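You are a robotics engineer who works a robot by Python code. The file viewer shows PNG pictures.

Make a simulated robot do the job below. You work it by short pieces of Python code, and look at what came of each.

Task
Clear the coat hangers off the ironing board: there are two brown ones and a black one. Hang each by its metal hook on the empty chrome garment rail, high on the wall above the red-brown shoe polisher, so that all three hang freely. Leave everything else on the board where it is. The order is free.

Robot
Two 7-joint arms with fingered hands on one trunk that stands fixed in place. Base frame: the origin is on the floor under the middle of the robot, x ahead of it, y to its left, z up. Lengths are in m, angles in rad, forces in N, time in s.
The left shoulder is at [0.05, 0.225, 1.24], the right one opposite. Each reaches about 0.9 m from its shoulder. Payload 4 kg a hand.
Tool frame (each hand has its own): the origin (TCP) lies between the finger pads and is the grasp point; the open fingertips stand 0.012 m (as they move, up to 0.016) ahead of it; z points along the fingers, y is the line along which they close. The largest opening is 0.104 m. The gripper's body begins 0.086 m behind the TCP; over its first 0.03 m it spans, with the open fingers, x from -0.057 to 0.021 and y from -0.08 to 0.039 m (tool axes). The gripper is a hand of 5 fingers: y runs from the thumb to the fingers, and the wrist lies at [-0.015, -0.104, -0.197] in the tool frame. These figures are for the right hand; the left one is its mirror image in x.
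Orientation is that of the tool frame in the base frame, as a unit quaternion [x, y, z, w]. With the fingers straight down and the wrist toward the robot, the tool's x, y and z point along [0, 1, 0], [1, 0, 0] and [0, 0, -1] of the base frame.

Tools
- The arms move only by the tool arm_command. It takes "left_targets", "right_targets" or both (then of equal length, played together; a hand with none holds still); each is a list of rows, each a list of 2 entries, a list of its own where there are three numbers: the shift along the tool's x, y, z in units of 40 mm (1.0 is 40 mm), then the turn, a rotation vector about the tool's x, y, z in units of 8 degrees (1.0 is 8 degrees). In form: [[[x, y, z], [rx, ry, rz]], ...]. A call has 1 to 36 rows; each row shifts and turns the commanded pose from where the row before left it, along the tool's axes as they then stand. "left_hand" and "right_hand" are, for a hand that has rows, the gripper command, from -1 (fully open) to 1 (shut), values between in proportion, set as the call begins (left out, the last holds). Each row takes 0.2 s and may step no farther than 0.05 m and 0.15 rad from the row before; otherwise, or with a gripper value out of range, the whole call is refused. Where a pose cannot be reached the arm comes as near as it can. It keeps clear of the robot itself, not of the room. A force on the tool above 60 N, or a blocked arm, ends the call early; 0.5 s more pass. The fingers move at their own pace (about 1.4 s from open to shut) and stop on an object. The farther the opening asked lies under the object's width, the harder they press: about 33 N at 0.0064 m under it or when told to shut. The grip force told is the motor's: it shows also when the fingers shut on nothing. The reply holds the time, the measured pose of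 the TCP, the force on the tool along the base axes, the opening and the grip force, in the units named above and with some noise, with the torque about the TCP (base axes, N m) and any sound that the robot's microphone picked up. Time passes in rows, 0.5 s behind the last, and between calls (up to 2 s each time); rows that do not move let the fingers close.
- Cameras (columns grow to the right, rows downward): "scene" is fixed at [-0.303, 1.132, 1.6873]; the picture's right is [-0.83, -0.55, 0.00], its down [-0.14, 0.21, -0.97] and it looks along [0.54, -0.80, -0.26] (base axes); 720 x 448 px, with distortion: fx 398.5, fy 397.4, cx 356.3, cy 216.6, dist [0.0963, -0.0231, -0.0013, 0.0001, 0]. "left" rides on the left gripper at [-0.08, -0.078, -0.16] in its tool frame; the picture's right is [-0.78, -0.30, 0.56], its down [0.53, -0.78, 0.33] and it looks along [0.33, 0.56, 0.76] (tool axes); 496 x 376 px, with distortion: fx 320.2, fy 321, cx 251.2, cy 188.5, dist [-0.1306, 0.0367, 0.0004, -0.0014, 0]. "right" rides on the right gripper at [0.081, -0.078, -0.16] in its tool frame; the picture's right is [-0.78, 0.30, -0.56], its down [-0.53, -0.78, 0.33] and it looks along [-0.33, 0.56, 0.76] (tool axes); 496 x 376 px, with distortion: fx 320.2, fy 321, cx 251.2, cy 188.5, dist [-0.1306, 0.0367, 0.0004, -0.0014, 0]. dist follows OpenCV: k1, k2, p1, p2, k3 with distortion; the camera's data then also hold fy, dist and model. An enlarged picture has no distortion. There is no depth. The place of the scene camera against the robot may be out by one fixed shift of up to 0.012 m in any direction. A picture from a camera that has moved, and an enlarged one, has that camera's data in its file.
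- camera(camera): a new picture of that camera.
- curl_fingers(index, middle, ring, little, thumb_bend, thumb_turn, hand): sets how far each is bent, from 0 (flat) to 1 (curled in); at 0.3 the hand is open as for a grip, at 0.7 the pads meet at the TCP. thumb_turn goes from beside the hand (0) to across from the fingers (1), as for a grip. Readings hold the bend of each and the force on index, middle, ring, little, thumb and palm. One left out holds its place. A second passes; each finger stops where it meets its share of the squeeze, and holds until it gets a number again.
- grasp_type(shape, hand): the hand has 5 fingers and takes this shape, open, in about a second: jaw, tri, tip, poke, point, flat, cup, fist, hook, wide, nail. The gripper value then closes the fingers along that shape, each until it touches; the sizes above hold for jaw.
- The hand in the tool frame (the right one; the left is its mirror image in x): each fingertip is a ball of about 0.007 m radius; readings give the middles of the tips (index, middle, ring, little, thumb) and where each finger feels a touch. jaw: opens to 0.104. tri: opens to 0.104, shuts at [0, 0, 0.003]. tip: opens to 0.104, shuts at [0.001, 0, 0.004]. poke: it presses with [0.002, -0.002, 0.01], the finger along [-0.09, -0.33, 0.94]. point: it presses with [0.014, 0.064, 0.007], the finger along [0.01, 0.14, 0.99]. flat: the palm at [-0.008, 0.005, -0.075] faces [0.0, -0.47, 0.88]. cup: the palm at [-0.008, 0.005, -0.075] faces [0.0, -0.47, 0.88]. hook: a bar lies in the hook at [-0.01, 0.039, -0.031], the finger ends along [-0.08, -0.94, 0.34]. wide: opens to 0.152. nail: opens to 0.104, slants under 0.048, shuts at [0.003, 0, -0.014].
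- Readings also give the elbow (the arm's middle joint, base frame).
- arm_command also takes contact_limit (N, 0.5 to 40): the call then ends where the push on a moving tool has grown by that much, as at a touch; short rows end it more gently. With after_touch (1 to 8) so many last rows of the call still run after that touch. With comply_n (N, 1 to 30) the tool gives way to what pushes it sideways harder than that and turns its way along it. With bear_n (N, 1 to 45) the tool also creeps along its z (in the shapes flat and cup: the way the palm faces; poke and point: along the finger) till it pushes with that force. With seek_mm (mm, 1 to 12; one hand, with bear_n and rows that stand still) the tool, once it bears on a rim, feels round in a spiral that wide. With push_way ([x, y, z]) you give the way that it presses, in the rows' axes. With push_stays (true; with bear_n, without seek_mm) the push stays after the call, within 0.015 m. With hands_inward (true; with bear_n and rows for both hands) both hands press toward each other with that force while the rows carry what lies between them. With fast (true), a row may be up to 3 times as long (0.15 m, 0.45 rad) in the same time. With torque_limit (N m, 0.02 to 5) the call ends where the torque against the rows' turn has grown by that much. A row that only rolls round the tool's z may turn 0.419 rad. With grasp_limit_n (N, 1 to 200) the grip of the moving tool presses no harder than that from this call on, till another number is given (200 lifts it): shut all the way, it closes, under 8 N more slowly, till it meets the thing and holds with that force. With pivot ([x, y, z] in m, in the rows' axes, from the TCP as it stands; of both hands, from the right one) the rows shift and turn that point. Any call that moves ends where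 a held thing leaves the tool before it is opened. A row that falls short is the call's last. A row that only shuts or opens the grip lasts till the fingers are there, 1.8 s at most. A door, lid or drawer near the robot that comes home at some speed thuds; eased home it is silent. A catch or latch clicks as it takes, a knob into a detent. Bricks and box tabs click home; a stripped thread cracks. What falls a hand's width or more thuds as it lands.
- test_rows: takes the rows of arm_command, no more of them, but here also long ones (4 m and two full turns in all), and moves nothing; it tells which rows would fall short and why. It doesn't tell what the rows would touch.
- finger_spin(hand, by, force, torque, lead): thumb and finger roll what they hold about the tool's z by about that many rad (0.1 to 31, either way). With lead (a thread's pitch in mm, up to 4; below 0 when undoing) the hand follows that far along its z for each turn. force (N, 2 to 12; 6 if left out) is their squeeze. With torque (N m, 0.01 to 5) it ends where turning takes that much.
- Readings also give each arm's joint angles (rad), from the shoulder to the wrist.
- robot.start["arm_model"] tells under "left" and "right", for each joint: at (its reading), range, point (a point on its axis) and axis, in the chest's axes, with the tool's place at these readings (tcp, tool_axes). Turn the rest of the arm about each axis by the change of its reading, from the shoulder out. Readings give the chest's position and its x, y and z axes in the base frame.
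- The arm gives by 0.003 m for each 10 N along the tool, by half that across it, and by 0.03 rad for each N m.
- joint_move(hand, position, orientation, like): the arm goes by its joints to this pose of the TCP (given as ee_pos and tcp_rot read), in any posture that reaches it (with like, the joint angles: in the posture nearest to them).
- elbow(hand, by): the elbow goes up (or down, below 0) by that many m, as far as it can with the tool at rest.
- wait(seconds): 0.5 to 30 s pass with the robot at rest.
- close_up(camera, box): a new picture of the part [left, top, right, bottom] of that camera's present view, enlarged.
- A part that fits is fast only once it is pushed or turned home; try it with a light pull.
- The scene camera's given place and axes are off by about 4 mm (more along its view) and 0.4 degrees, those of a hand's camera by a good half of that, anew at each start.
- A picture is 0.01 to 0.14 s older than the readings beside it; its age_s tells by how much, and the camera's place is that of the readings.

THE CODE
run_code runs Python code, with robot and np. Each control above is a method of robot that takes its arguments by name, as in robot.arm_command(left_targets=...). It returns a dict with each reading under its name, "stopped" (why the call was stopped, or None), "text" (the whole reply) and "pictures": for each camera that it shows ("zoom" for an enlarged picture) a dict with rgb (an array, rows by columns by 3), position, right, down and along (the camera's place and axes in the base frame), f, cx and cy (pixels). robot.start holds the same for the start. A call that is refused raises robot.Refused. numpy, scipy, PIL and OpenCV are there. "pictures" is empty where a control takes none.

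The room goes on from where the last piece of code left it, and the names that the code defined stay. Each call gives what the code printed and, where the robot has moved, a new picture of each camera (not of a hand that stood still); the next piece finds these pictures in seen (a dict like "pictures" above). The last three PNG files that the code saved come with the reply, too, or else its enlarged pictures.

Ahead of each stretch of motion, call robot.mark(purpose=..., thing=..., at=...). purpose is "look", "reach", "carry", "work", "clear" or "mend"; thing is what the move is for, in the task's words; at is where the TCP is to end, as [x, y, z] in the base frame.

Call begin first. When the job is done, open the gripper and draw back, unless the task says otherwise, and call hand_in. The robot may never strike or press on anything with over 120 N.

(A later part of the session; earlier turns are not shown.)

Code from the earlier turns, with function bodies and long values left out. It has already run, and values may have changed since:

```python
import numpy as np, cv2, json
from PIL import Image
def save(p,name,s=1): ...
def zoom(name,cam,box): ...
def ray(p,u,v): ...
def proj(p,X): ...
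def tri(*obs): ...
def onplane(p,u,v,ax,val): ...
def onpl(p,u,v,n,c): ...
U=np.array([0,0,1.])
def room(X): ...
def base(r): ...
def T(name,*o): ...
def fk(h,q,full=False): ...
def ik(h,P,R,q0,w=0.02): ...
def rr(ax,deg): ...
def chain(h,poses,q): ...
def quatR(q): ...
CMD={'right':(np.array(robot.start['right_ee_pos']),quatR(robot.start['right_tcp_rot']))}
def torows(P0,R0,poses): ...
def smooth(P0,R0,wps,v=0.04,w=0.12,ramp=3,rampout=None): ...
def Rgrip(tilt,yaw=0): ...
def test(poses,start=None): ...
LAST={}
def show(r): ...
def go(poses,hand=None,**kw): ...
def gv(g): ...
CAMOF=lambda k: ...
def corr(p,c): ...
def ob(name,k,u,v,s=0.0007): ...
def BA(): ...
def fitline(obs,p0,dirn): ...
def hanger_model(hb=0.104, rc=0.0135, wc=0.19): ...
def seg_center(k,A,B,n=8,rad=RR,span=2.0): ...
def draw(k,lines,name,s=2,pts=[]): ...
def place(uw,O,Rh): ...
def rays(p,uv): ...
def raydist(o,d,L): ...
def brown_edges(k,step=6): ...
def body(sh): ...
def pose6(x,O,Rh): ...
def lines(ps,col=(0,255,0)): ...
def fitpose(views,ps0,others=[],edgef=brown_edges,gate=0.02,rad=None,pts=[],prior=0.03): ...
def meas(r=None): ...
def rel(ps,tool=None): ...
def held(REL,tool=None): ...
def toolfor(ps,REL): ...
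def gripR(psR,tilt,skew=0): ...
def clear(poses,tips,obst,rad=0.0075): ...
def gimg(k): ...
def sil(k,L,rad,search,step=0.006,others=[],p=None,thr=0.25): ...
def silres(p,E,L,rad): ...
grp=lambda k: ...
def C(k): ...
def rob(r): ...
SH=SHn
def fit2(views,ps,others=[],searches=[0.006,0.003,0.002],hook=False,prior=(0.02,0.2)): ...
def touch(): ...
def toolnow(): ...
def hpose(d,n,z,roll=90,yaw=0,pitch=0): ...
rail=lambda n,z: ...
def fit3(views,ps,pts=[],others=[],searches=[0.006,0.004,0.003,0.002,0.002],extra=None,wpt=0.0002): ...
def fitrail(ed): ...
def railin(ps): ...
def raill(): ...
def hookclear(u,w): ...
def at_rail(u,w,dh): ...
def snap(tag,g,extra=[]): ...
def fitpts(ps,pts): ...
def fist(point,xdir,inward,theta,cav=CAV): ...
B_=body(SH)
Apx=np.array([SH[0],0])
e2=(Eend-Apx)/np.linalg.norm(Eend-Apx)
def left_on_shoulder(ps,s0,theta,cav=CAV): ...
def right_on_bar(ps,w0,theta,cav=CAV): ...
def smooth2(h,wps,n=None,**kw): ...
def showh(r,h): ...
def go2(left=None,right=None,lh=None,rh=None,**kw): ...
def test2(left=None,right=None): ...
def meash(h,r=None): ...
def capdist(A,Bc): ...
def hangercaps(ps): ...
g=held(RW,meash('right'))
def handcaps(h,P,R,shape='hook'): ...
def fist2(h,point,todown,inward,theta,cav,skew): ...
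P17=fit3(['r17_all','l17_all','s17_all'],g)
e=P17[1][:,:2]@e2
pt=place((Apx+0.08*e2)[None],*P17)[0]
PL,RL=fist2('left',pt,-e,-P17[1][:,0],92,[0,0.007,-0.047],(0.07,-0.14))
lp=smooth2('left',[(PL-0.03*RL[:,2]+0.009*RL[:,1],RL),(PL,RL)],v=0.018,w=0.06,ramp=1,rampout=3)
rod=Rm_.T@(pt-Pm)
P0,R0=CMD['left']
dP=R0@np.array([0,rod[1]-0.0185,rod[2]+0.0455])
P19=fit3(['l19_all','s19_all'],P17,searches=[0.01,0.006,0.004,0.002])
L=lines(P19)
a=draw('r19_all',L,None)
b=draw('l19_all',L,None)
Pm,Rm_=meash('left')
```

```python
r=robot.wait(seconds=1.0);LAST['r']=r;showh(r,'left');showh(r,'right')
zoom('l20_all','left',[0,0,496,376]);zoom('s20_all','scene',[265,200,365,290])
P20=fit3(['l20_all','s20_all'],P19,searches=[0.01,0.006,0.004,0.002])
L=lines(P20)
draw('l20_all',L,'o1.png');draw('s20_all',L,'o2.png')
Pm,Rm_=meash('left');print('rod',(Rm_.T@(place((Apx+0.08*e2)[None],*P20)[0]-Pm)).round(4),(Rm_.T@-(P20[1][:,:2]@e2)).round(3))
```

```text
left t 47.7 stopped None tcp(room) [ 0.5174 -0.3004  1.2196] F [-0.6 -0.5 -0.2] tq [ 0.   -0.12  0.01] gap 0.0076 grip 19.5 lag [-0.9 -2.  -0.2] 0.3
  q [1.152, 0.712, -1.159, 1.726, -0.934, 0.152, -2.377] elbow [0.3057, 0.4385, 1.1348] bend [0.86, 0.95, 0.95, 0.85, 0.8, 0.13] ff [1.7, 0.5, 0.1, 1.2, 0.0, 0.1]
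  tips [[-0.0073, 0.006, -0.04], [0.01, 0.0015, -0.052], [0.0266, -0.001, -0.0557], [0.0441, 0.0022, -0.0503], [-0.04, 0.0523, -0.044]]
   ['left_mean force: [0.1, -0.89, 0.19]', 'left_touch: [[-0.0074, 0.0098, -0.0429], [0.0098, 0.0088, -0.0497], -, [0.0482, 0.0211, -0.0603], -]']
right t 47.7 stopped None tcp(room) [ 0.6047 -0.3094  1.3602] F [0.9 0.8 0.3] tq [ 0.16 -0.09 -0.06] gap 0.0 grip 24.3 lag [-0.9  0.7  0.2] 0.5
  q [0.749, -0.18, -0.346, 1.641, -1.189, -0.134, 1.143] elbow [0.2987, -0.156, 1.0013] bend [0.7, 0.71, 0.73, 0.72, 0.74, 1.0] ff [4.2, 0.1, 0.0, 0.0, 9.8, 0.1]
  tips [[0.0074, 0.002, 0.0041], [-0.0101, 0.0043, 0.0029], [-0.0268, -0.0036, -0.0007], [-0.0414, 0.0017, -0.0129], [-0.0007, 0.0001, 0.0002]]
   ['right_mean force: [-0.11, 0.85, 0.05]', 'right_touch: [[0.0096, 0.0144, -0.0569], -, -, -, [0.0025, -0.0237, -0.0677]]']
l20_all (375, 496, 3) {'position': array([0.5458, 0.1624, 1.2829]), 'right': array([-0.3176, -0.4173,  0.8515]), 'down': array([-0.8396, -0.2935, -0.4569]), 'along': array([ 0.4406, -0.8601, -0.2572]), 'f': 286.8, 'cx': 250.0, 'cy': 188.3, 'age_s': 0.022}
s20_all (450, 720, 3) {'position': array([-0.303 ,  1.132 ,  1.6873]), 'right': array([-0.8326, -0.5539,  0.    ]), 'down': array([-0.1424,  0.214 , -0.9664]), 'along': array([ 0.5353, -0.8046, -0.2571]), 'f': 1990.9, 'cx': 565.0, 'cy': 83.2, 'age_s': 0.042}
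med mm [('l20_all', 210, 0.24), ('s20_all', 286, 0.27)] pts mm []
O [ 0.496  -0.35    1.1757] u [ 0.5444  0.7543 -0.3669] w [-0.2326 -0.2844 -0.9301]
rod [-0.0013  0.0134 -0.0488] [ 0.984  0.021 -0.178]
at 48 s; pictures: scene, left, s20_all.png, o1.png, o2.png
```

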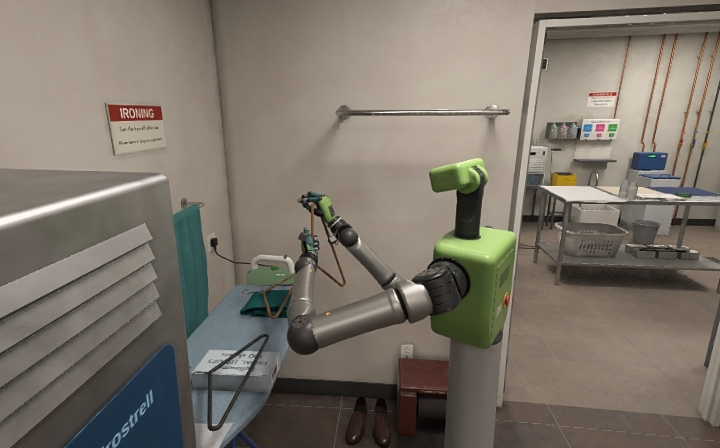

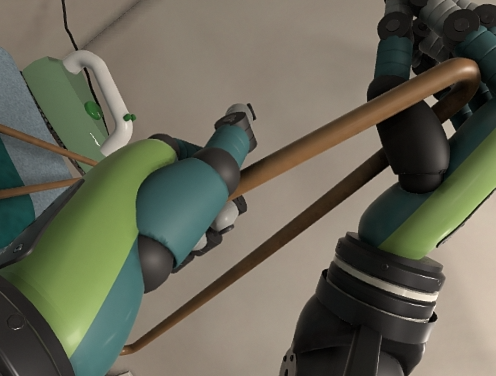

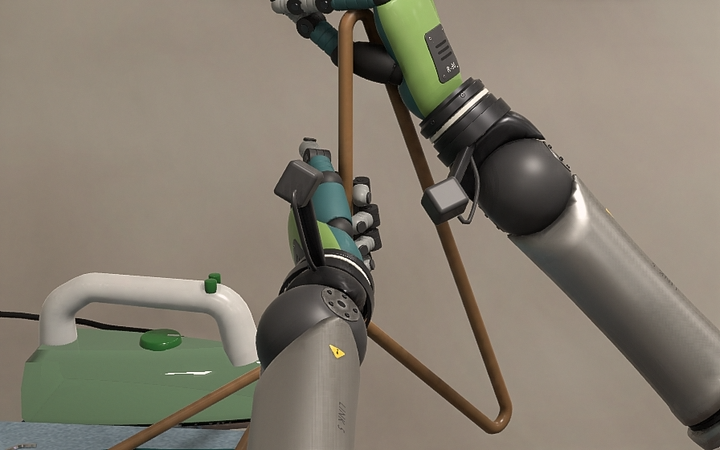

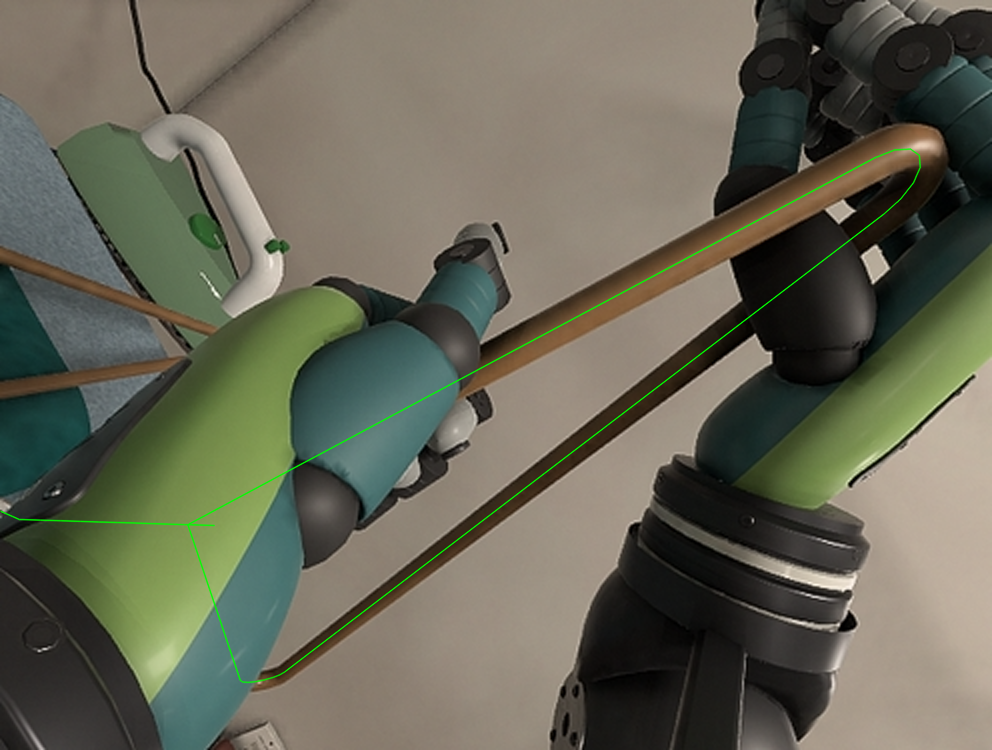

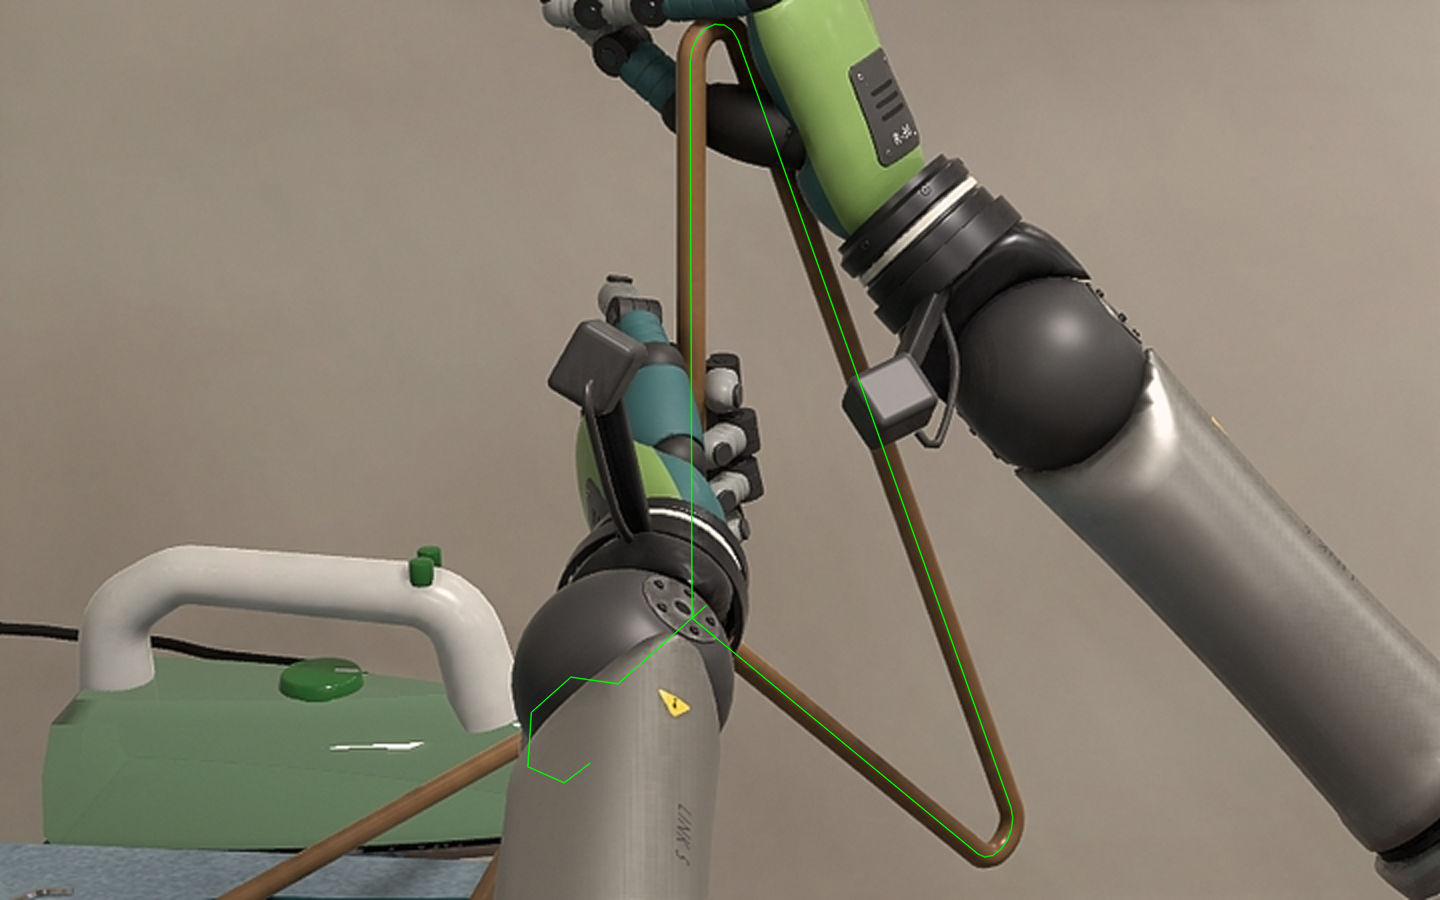

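```python
r=robot.curl_fingers(index=1.0,middle=1.0,ring=1.0,little=1.0,hand='left');LAST['r']=r;showh(r,'left');showh(r,'right')
zoom('l21_all','left',[0,0,496,376]);zoom('s21_all','scene',[265,200,365,290])
P21=fit3(['l21_all','s21_all'],P20,searches=[0.01,0.006,0.004,0.002])
L=lines(P21)
draw('l21_all',L,'o1.png');draw('s21_all',L,'o2.png')
Pm,Rm_=meash('left');print('rod',(Rm_.T@(place((Apx+0.08*e2)[None],*P21)[0]-Pm)).round(4),(Rm_.T@-(P21[1][:,:2]@e2)).round(3))
```

```text
left t 49.0 stopped None tcp(room) [ 0.5173 -0.3004  1.2199] F [-1.7 -0.9  1.4] tq [-0.07 -0.18  0.  ] gap 0.0465 grip 5.3 lag [-1.  -2.   0.1] 0.3
  q [1.15, 0.712, -1.155, 1.728, -0.935, 0.15, -2.379] elbow [0.3057, 0.4392, 1.1355] bend [0.9, 0.97, 1.0, 0.88, 0.8, 0.13] ff [5.2, 0.4, 5.1, 0.0, 0.0, 0.0]
  tips [[-0.0054, 0.001, -0.0457], [0.0096, -0.0023, -0.0538], [0.0275, -0.0097, -0.0657], [0.0434, -0.0042, -0.0515], [-0.04, 0.0523, -0.044]]
   ['left_mean force: [-0.07, -1.25, 0.45]', 'left_touch: [[-0.0059, 0.0052, -0.0475], [0.0106, 0.004, -0.0533], [0.0276, 0.0141, -0.0571], -, -]']
right t 49.0 stopped None tcp(room) [ 0.6046 -0.3097  1.3601] F [ 1.4 -0.3 -0.5] tq [ 0.1  -0.15 -0.04] gap 0.0 grip 23.9 lag [-0.9  0.4  0.1] 0.4
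  q [0.747, -0.185, -0.34, 1.641, -1.194, -0.127, 1.145] elbow [0.2969, -0.1555, 1.0027] bend [0.7, 0.71, 0.73, 0.72, 0.74, 1.0] ff [3.3, 0.1, 0.1, 0.0, 10.4, 0.0]
  tips [[0.0074, 0.002, 0.0041], [-0.0101, 0.0043, 0.0029], [-0.0268, -0.0036, -0.0007], [-0.0414, 0.0017, -0.0129], [-0.0007, 0.0001, 0.0002]]
   ['right_mean force: [0.23, 1.25, -0.13]', 'right_touch: [[0.0077, 0.014, -0.056], -, -, -, [0.0029, -0.0235, -0.0676]]']
l21_all (375, 496, 3) {'position': array([0.5448, 0.1635, 1.2838]), 'right': array([-0.3192, -0.416 ,  0.8515]), 'down': array([-0.8385, -0.2947, -0.4582]), 'along': array([ 0.4416, -0.8603, -0.2548]), 'f': 286.8, 'cx': 250.0, 'cy': 188.3, 'age_s': 0.022}
s21_all (450, 720, 3) {'position': array([-0.303 ,  1.132 ,  1.6873]), 'right': array([-0.8326, -0.5539,  0.    ]), 'down': array([-0.1424,  0.214 , -0.9664]), 'along': array([ 0.5353, -0.8046, -0.2571]), 'f': 1990.9, 'cx': 565.0, 'cy': 83.2, 'age_s': 0.043}
med mm [('l21_all', 212, 0.25), ('s21_all', 282, 0.33)] pts mm []
O [ 0.4933 -0.3408  1.174 ] u [ 0.5377  0.7744 -0.3334] w [-0.2497 -0.2315 -0.9403]
rod [-0.003   0.0077 -0.053 ] [ 0.977 -0.03  -0.211]
at 49 s; pictures: scene, left, s21_all.png, o1.png, o2.png
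```

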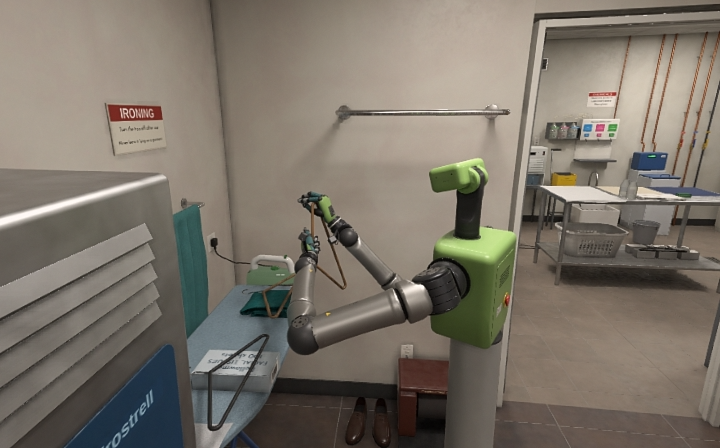

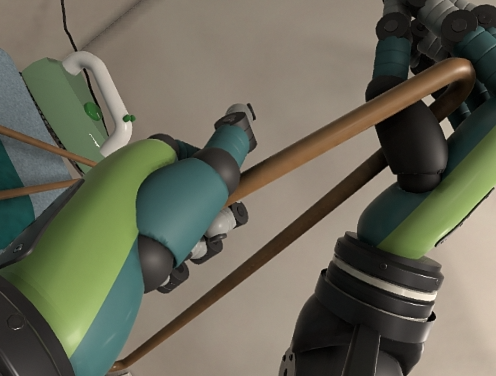

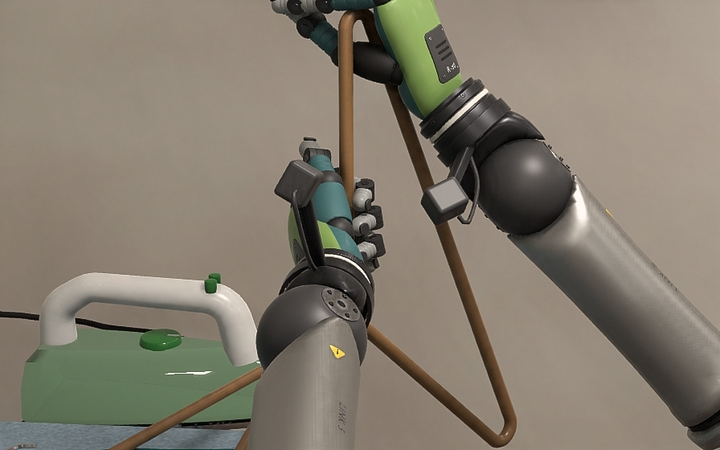

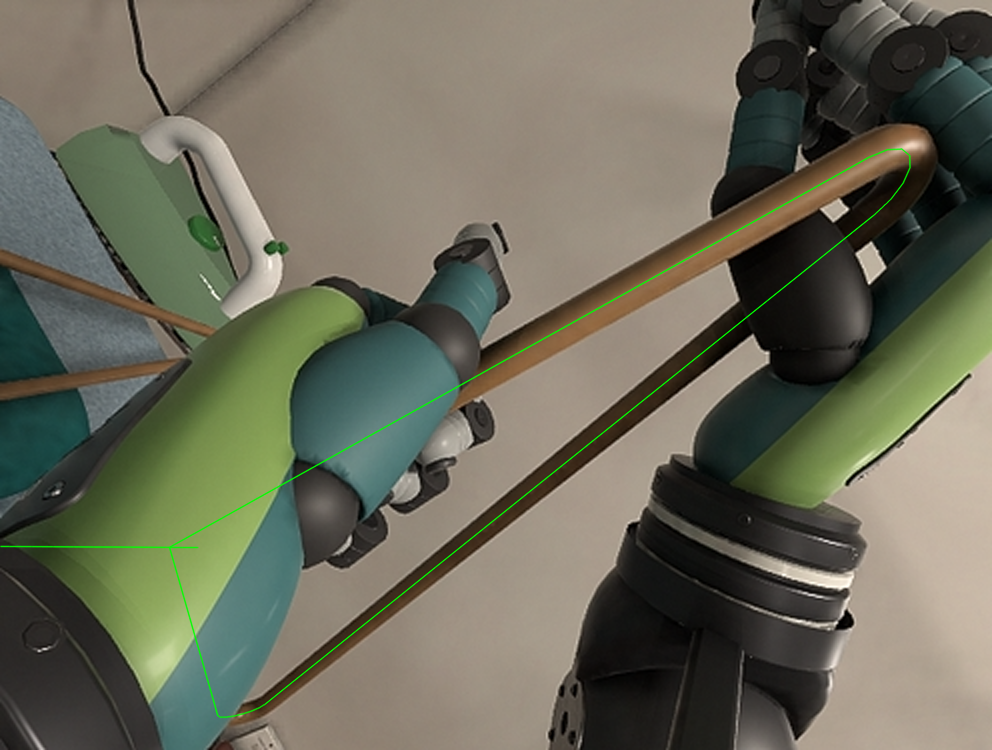

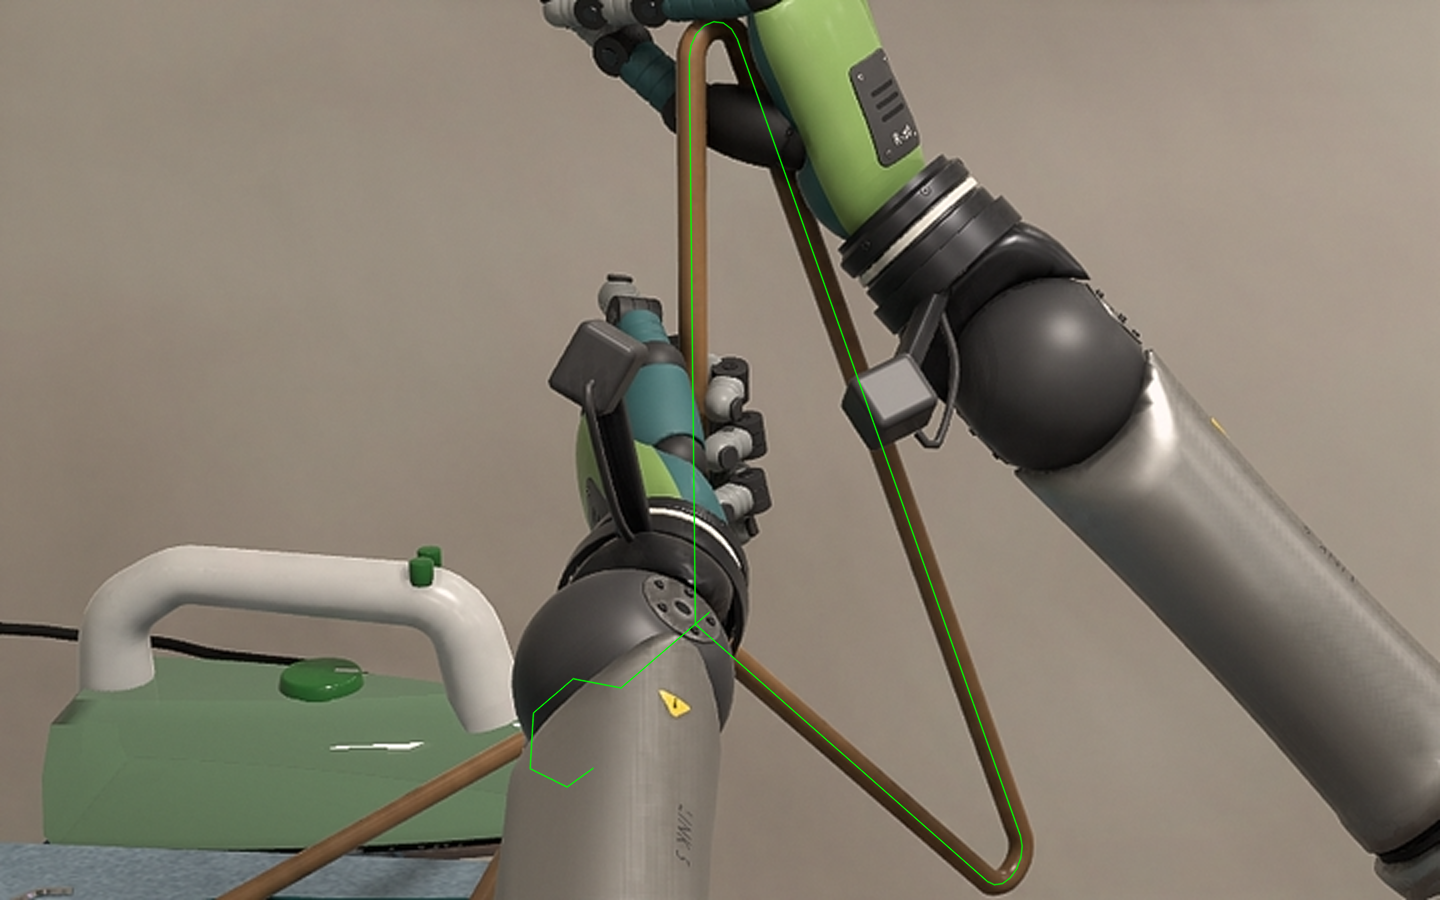

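```python
r=robot.curl_fingers(thumb_turn=0.5,hand='left');LAST['r']=r;showh(r,'left');showh(r,'right')
zoom('l22_all','left',[0,0,496,376]);zoom('s22_all','scene',[265,200,365,290])
P22=fit3(['l22_all','s22_all'],P21,searches=[0.01,0.006,0.004,0.002])
L=lines(P22)
draw('l22_all',L,'o1.png');draw('s22_all',L,'o2.png')
Pm,Rm_=meash('left');print('rod',(Rm_.T@(place((Apx+0.08*e2)[None],*P22)[0]-Pm)).round(4),(Rm_.T@-(P22[1][:,:2]@e2)).round(3))
```

```text
left t 50.3 stopped None tcp(room) [ 0.5173 -0.3004  1.2198] F [-0.6 -0.3  0.9] tq [-0.05 -0.17  0.03] gap 0.0445 grip 3.3 lag [-1. -2.  0.] 0.3
  q [1.15, 0.712, -1.157, 1.728, -0.935, 0.15, -2.379] elbow [0.3057, 0.4392, 1.1355] bend [0.9, 0.98, 1.0, 0.89, 0.82, 0.14] ff [3.8, 0.0, 3.3, 0.1, 0.0, 0.0]
  tips [[-0.0054, 0.001, -0.0457], [0.0101, -0.0054, -0.0546], [0.0258, -0.0101, -0.0661], [0.041, -0.0067, -0.0496], [-0.0383, 0.0503, -0.0402]]
   ['left_mean force: [-0.7, -0.8, 0.91]', 'left_touch: [[-0.0069, 0.0051, -0.0481], -, [0.0273, 0.0135, -0.0581], -, -]']
right t 50.3 stopped None tcp(room) [ 0.6046 -0.3095  1.3603] F [1.  0.5 1.1] tq [ 0.11 -0.15 -0.05] gap 0.0 grip 23.4 lag [-1.   0.5  0.3] 0.2
  q [0.745, -0.187, -0.339, 1.641, -1.196, -0.124, 1.145] elbow [0.297, -0.1536, 1.0009] bend [0.7, 0.71, 0.73, 0.72, 0.74, 1.0] ff [3.1, 0.0, 0.0, 0.0, 10.5, 0.0]
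  tips [[0.0074, 0.002, 0.0041], [-0.0101, 0.0043, 0.0029], [-0.0268, -0.0036, -0.0007], [-0.0414, 0.0017, -0.0129], [-0.0007, 0.0001, 0.0002]]
   ['right_mean force: [0.44, 1.03, -0.13]', 'right_touch: [[0.0074, 0.0141, -0.0548], -, -, -, [0.0033, -0.0241, -0.0676]]']
l22_all (375, 496, 3) {'position': array([0.5449, 0.1635, 1.2837]), 'right': array([-0.3185, -0.416 ,  0.8518]), 'down': array([-0.8388, -0.2948, -0.4576]), 'along': array([ 0.4415, -0.8603, -0.2551]), 'f': 286.8, 'cx': 250.0, 'cy': 188.3, 'age_s': 0.023}
s22_all (450, 720, 3) {'position': array([-0.303 ,  1.132 ,  1.6873]), 'right': array([-0.8326, -0.5539,  0.    ]), 'down': array([-0.1424,  0.214 , -0.9664]), 'along': array([ 0.5353, -0.8046, -0.2571]), 'f': 1990.9, 'cx': 565.0, 'cy': 83.2, 'age_s': 0.043}
med mm [('l22_all', 212, 0.27), ('s22_all', 282, 0.29)] pts mm []
O [ 0.4938 -0.3392  1.1733] u [ 0.5385  0.779  -0.3213] w [-0.2466 -0.2189 -0.9441]
rod [-0.0037  0.0073 -0.054 ] [ 0.974 -0.035 -0.223]
at 50 s; pictures: scene, s22_all.png, o1.png, o2.png
```

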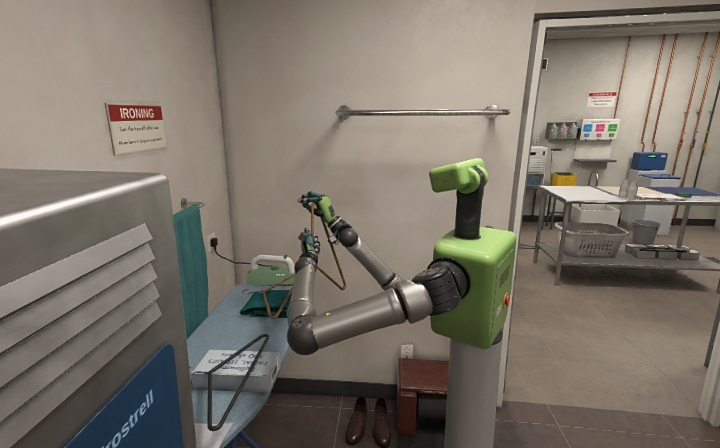

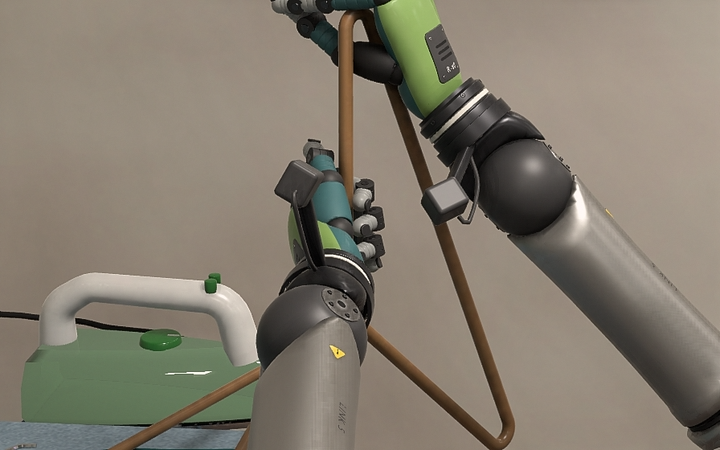

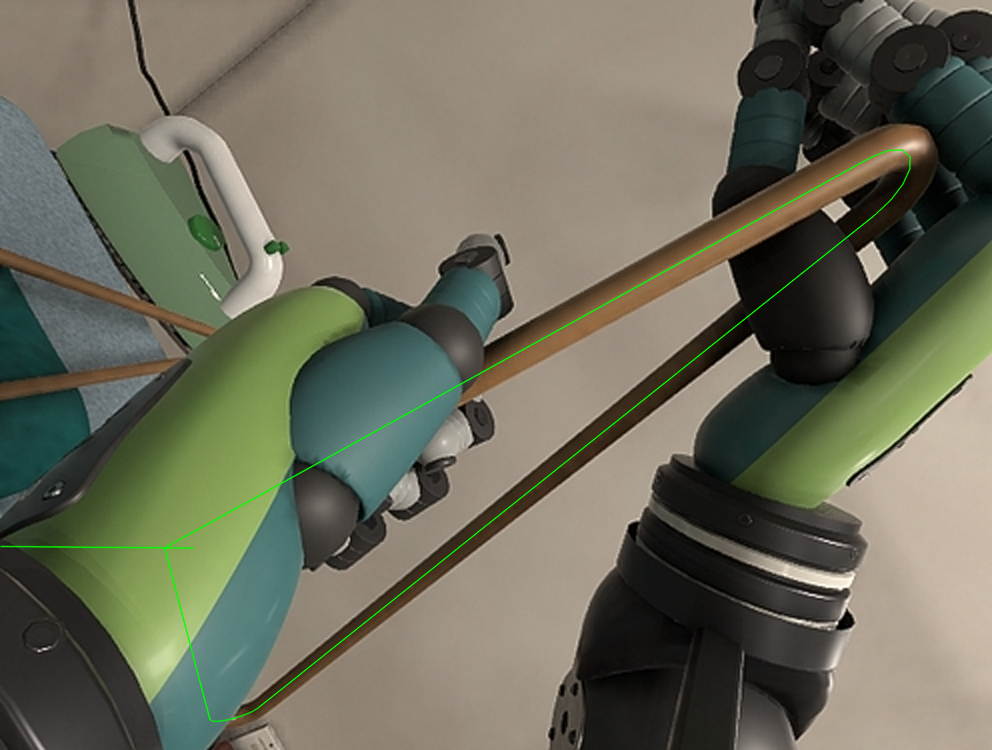

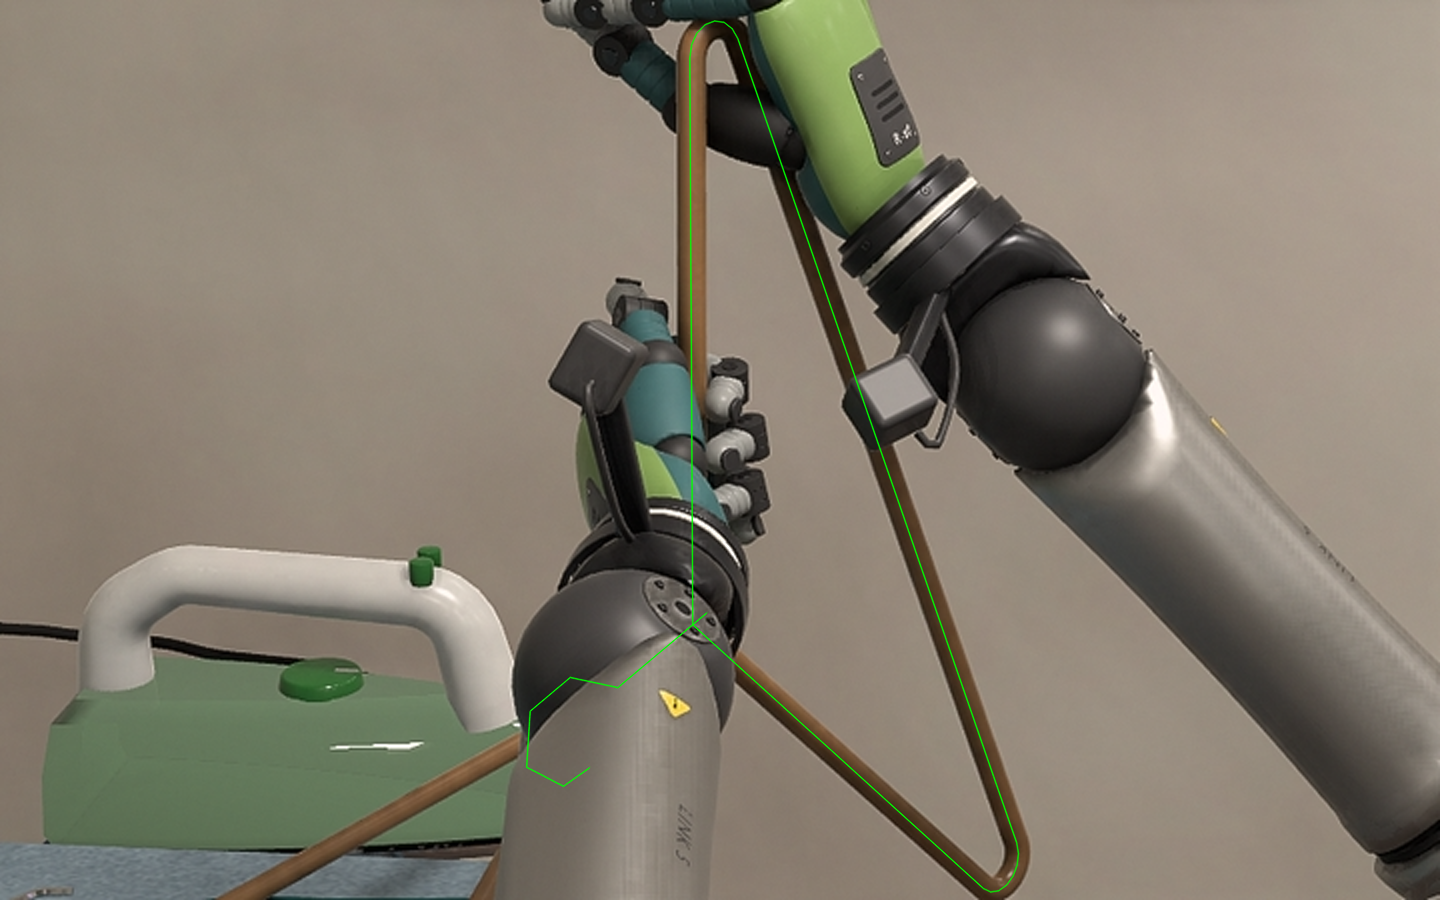

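```python
r=robot.wait(seconds=1.5);LAST['r']=r;showh(r,'left');showh(r,'right')
zoom('l23_all','left',[0,0,496,376]);zoom('s23_all','scene',[285,215,345,275])
draw('l23_all',[],'o1.png')
```

```text
left t 51.8 stopped None tcp(room) [ 0.5173 -0.3004  1.2198] F [-1.3 -0.4  0.8] tq [-0.03 -0.12  0.01] gap 0.0445 grip 2.4 lag [-1. -2.  0.] 0.4
  q [1.148, 0.712, -1.155, 1.728, -0.935, 0.15, -2.379] elbow [0.3057, 0.4392, 1.1355] bend [0.9, 0.98, 1.0, 0.89, 0.82, 0.14] ff [2.8, 0.1, 0.1, 1.9, 0.1, 0.0]
  tips [[-0.0062, 0.0016, -0.0446], [0.0101, -0.0054, -0.0546], [0.0245, -0.0086, -0.0615], [0.0392, -0.0082, -0.0491], [-0.0383, 0.0503, -0.0402]]
   ['left_mean force: [-0.54, -0.67, 0.53]', 'left_touch: [[-0.0067, 0.0055, -0.0484], -, -, [0.0504, 0.0137, -0.0651], -]']
right t 51.8 stopped None tcp(room) [ 0.6046 -0.3095  1.3604] F [ 0.7  0.7 -0.5] tq [ 0.11 -0.19 -0.07] gap 0.0 grip 23.8 lag [-1.   0.5  0.4] 0.3
  q [0.747, -0.185, -0.34, 1.641, -1.196, -0.126, 1.145] elbow [0.2962, -0.1568, 1.0001] bend [0.7, 0.71, 0.73, 0.72, 0.74, 1.0] ff [3.1, 0.0, 0.0, 0.0, 10.5, 0.0]
  tips [[0.0074, 0.002, 0.0041], [-0.0101, 0.0043, 0.0029], [-0.0268, -0.0036, -0.0007], [-0.0414, 0.0017, -0.0129], [-0.0007, 0.0001, 0.0002]]
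   ['right_mean force: [0.67, 0.83, 0.08]', 'right_touch: [[0.0088, 0.0141, -0.0552], -, -, -, [0.0019, -0.0239, -0.0687]]']
l23_all (375, 496, 3) {'position': array([0.5449, 0.1635, 1.2835]), 'right': array([-0.3181, -0.4154,  0.8522]), 'down': array([-0.839 , -0.2951, -0.4571]), 'along': array([ 0.4414, -0.8604, -0.2546]), 'f': 286.8, 'cx': 250.0, 'cy': 188.3, 'age_s': 0.023}
s23_all (450, 720, 3) {'position': array([-0.303 ,  1.132 ,  1.6873]), 'right': array([-0.8326, -0.5539,  0.    ]), 'down': array([-0.1424,  0.214 , -0.9664]), 'along': array([ 0.5353, -0.8046, -0.2571]), 'f': 2985.0, 'cx': 668.3, 'cy': 12.1, 'age_s': 0.043}
at 52 s; pictures: scene, l23_all.png, s23_all.png, o1.png
```

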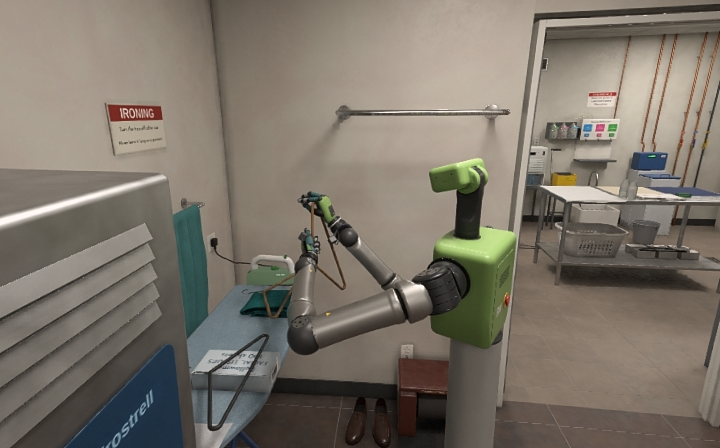

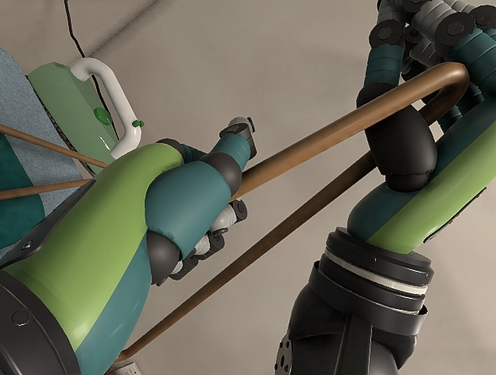

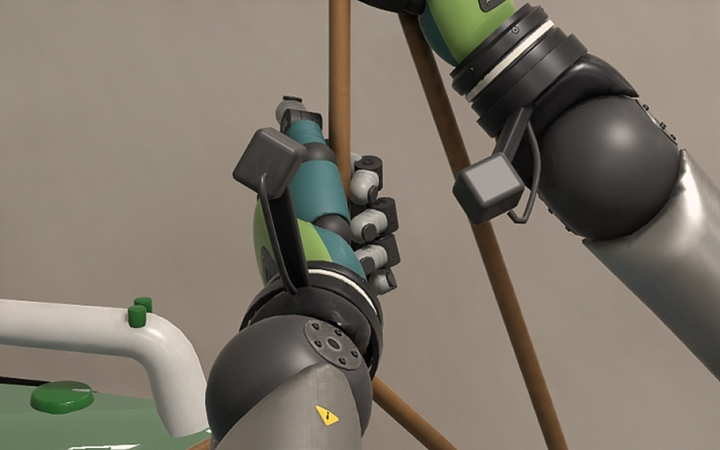

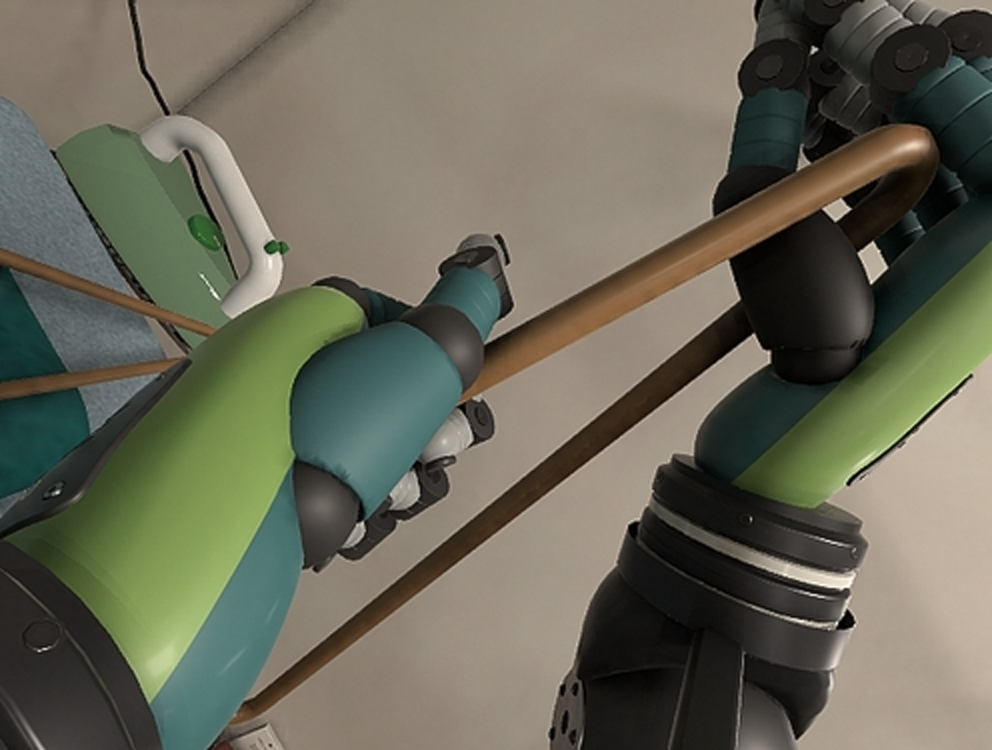

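```python
RLrel=rel(P22,meash('left'))
e2f=e2*[1,-1]
def upright(apex,f,pitch=0):
    """hanger upright, apex at a point; f = base heading (deg) of the receiving hand; pitch>0 lifts the far end"""
    w=np.array([np.sin(np.radians(f)),-np.cos(np.radians(f)),0]);Rh=np.stack([U,w,np.cross(U,w)],1)
    Rh=rr(Rh[:,2],-pitch)@Rh
    return np.asarray(apex)-SH[0]*Rh[:,0],Rh
def right_on_far(ps,s0=0.10,theta=150,cav=(0,0.013,-0.046),skew=(0.03,-0.14)):
    e=ps[1][:,:2]@e2f;pt=place((Apx+s0*e2f)[None],*ps)[0]
    return fist2('right',pt,e,-ps[1][:,0],theta,cav,skew)
qLn=np.array(LAST['r']['left_joint angles']);qRn=np.array(LAST['r']['right_joint angles'])
nrm=P22[1][:,2];f0=np.degrees(np.arctan2(nrm[1],nrm[0]));print('f0',f0,'normal',nrm.round(2),'u',P22[1][:,0].round(2),'w',P22[1][:,1].round(2),'apex',place(Apx[None],*P22).round(3))
for f in (70,85):
  print('f',f)
  seq=[]
  for a,b,ap in [(0.25,0.3,[0.60,0.03,1.19]),(0.5,0.6,[0.60,0.03,1.24]),(0.75,0.85,[0.59,0.01,1.27]),(1,1,[0.58,0.0,1.28])]:
    f0p=f0%360
    Hh=upright(ap,f0p+(f-f0p)*b,-109*(1-a)+12*a);seq.append(('%.2f'%a,)+toolfor(Hh,RLrel))
    print('   far end',place(B_[[-2]],*Hh).round(2))
  chain('left',seq,qLn);test2(left=[s[1:] for s in seq])
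  Hp=upright([0.58,0,1.28],f);P2,R2=right_on_far(Hp);HG=right_on_far(hpose(0.33,-0.653,1.679-0.17))
  P0,R0=CMD['right']
  s2=[('out',P0+R0@[0,0.025,-0.11],R0),('pre',P2+0.08*R2[:,1]-0.03*R2[:,2],R2),('grip',P2,R2),('hang',)+HG]
  chain('right',s2,qRn)
```

```text
f0 172.69985611309534 normal [-0.99  0.13  0.07] u [ 0.1   0.94 -0.32] w [-0.11 -0.31 -0.94] apex [[0.607 0.047 1.137]]
f 70
   far end [[ 0.57 -0.01  0.98]]
   far end [[0.66 0.05 1.03]]
   far end [[ 0.75 -0.    1.12]]
   far end [[ 0.78 -0.07  1.23]]
   0.25 [ 1.15  0.41 -0.72  1.49 -1.24  1.16 -2.57] err 0.0 0.0 elbow [0.48 0.14 1.12] wrist [ 0.58 -0.12  1.29]
   0.50 [ 1.22  0.11 -0.4   1.35 -1.56  1.93 -2.98] err 0.0048 0.035 elbow [0.46 0.04 1.14] wrist [ 0.58 -0.15  1.37]
   0.75 [ 1.36  0.34 -0.73  1.74 -1.57  1.77 -2.98] err 0.0571 0.47 elbow [0.49 0.1  1.18] wrist [ 0.47 -0.13  1.41]
   1.00 [ 2.46  0.32 -2.55  1.64 -2.84 -0.71 -2.06] err 0.0114 0.111 elbow [0.4  0.15 1.49] wrist [ 0.53 -0.12  1.36]
['left hand would fall short: row 1, 2, 3, 4 (row 1: the arm would meet the other arm; short by 0.017 m and 0.175 rad; no clear posture reaches the last pose from here; it does with the tool turned by [-0.227, 0.087, -0.105] rad about the base axes)']
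   out [ 0.78  0.22 -0.67  2.07 -0.91 -0.61  1.13] err 0.0 0.0 elbow [ 0.13 -0.4   1.01] wrist [ 0.32 -0.26  1.24]
   pre [ 1.58  0.48 -1.48  1.03  0.1   0.7   2.04] err 0.0 0.0 elbow [ 0.15 -0.5   1.25] wrist [ 0.48 -0.51  1.27]
   grip [ 1.43  0.59 -1.46  1.28  0.17  0.59  1.86] err 0.0 0.0 elbow [ 0.11 -0.52  1.2 ] wrist [ 0.44 -0.48  1.2 ]
   hang [ 2.31  0.94 -1.93  0.7  -0.16  0.84  2.61] err 0.0 0.0 elbow [-0.05 -0.54  1.39] wrist [ 0.14 -0.76  1.54]
f 85
   far end [[ 0.57 -0.01  0.98]]
   far end [[0.65 0.06 1.03]]
   far end [[0.75 0.03 1.12]]
   far end [[ 0.79 -0.02  1.23]]
   0.25 [ 1.18  0.46 -0.8   1.54 -1.25  1.04 -2.51] err 0.0 0.0 elbow [0.48 0.15 1.13] wrist [ 0.57 -0.12  1.29]
   0.50 [ 1.33  0.32 -0.73  1.4  -1.35  1.59 -2.93] err 0.0 0.0 elbow [0.49 0.1  1.17] wrist [ 0.57 -0.15  1.37]
   0.75 [ 1.44  0.4  -0.88  1.73 -1.57  1.59 -2.98] err 0.0327 0.299 elbow [0.5  0.12 1.21] wrist [ 0.46 -0.14  1.41]
   1.00 [ 2.53  0.3  -2.55  1.78 -2.84 -0.45 -1.85] err 0.0111 0.114 elbow [0.38 0.15 1.51] wrist [ 0.49 -0.12  1.36]
['left hand would fall short: row 1, 2, 3, 4 (row 1: the arm would meet the other arm; short by 0.015 m and 0.14 rad; no clear posture reaches the last pose from here)']
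   out [ 0.78  0.22 -0.67  2.07 -0.91 -0.61  1.13] err 0.0 0.0 elbow [ 0.13 -0.4   1.01] wrist [ 0.32 -0.26  1.24]
   pre [ 1.58  0.2  -1.41  0.55  0.    1.17  2.13] err 0.0001 0.0 elbow [ 0.21 -0.43  1.25] wrist [ 0.54 -0.51  1.27]
   grip [ 1.45  0.41 -1.45  0.94  0.07  0.99  1.98] err 0.0 0.0 elbow [ 0.16 -0.48  1.2 ] wrist [ 0.49 -0.5   1.2 ]
   hang [ 2.3   0.94 -1.9   0.7  -0.18  0.84  2.62] err 0.0 0.0 elbow [-0.05 -0.54  1.38] wrist [ 0.14 -0.76  1.54]
at 52 s; pictures: scene
```

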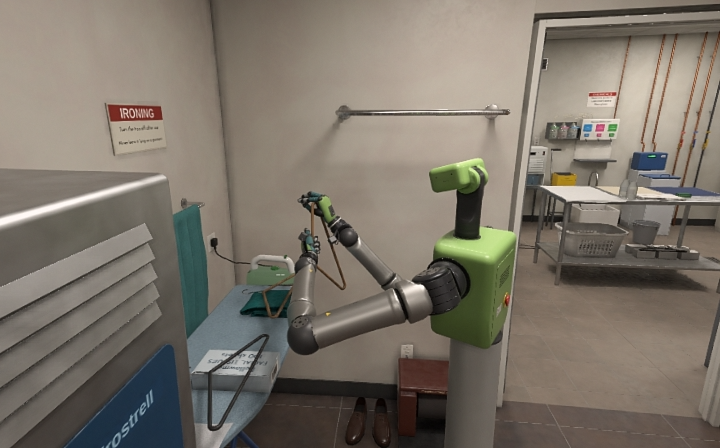

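```python
import inspect
from PIL import Image
r=robot.camera(camera='scene'); Image.fromarray(r['pictures']['scene']['rgb']).resize((1440,896)).save('s.png')
r=robot.camera(camera='left'); Image.fromarray(r['pictures']['left']['rgb']).resize((992,752)).save('l.png')
r=robot.camera(camera='right'); Image.fromarray(r['pictures']['right']['rgb']).resize((992,752)).save('r.png')
print(r['text'])
```

```text
taken
at 52 s; pictures: s.png, l.png, r.png
```

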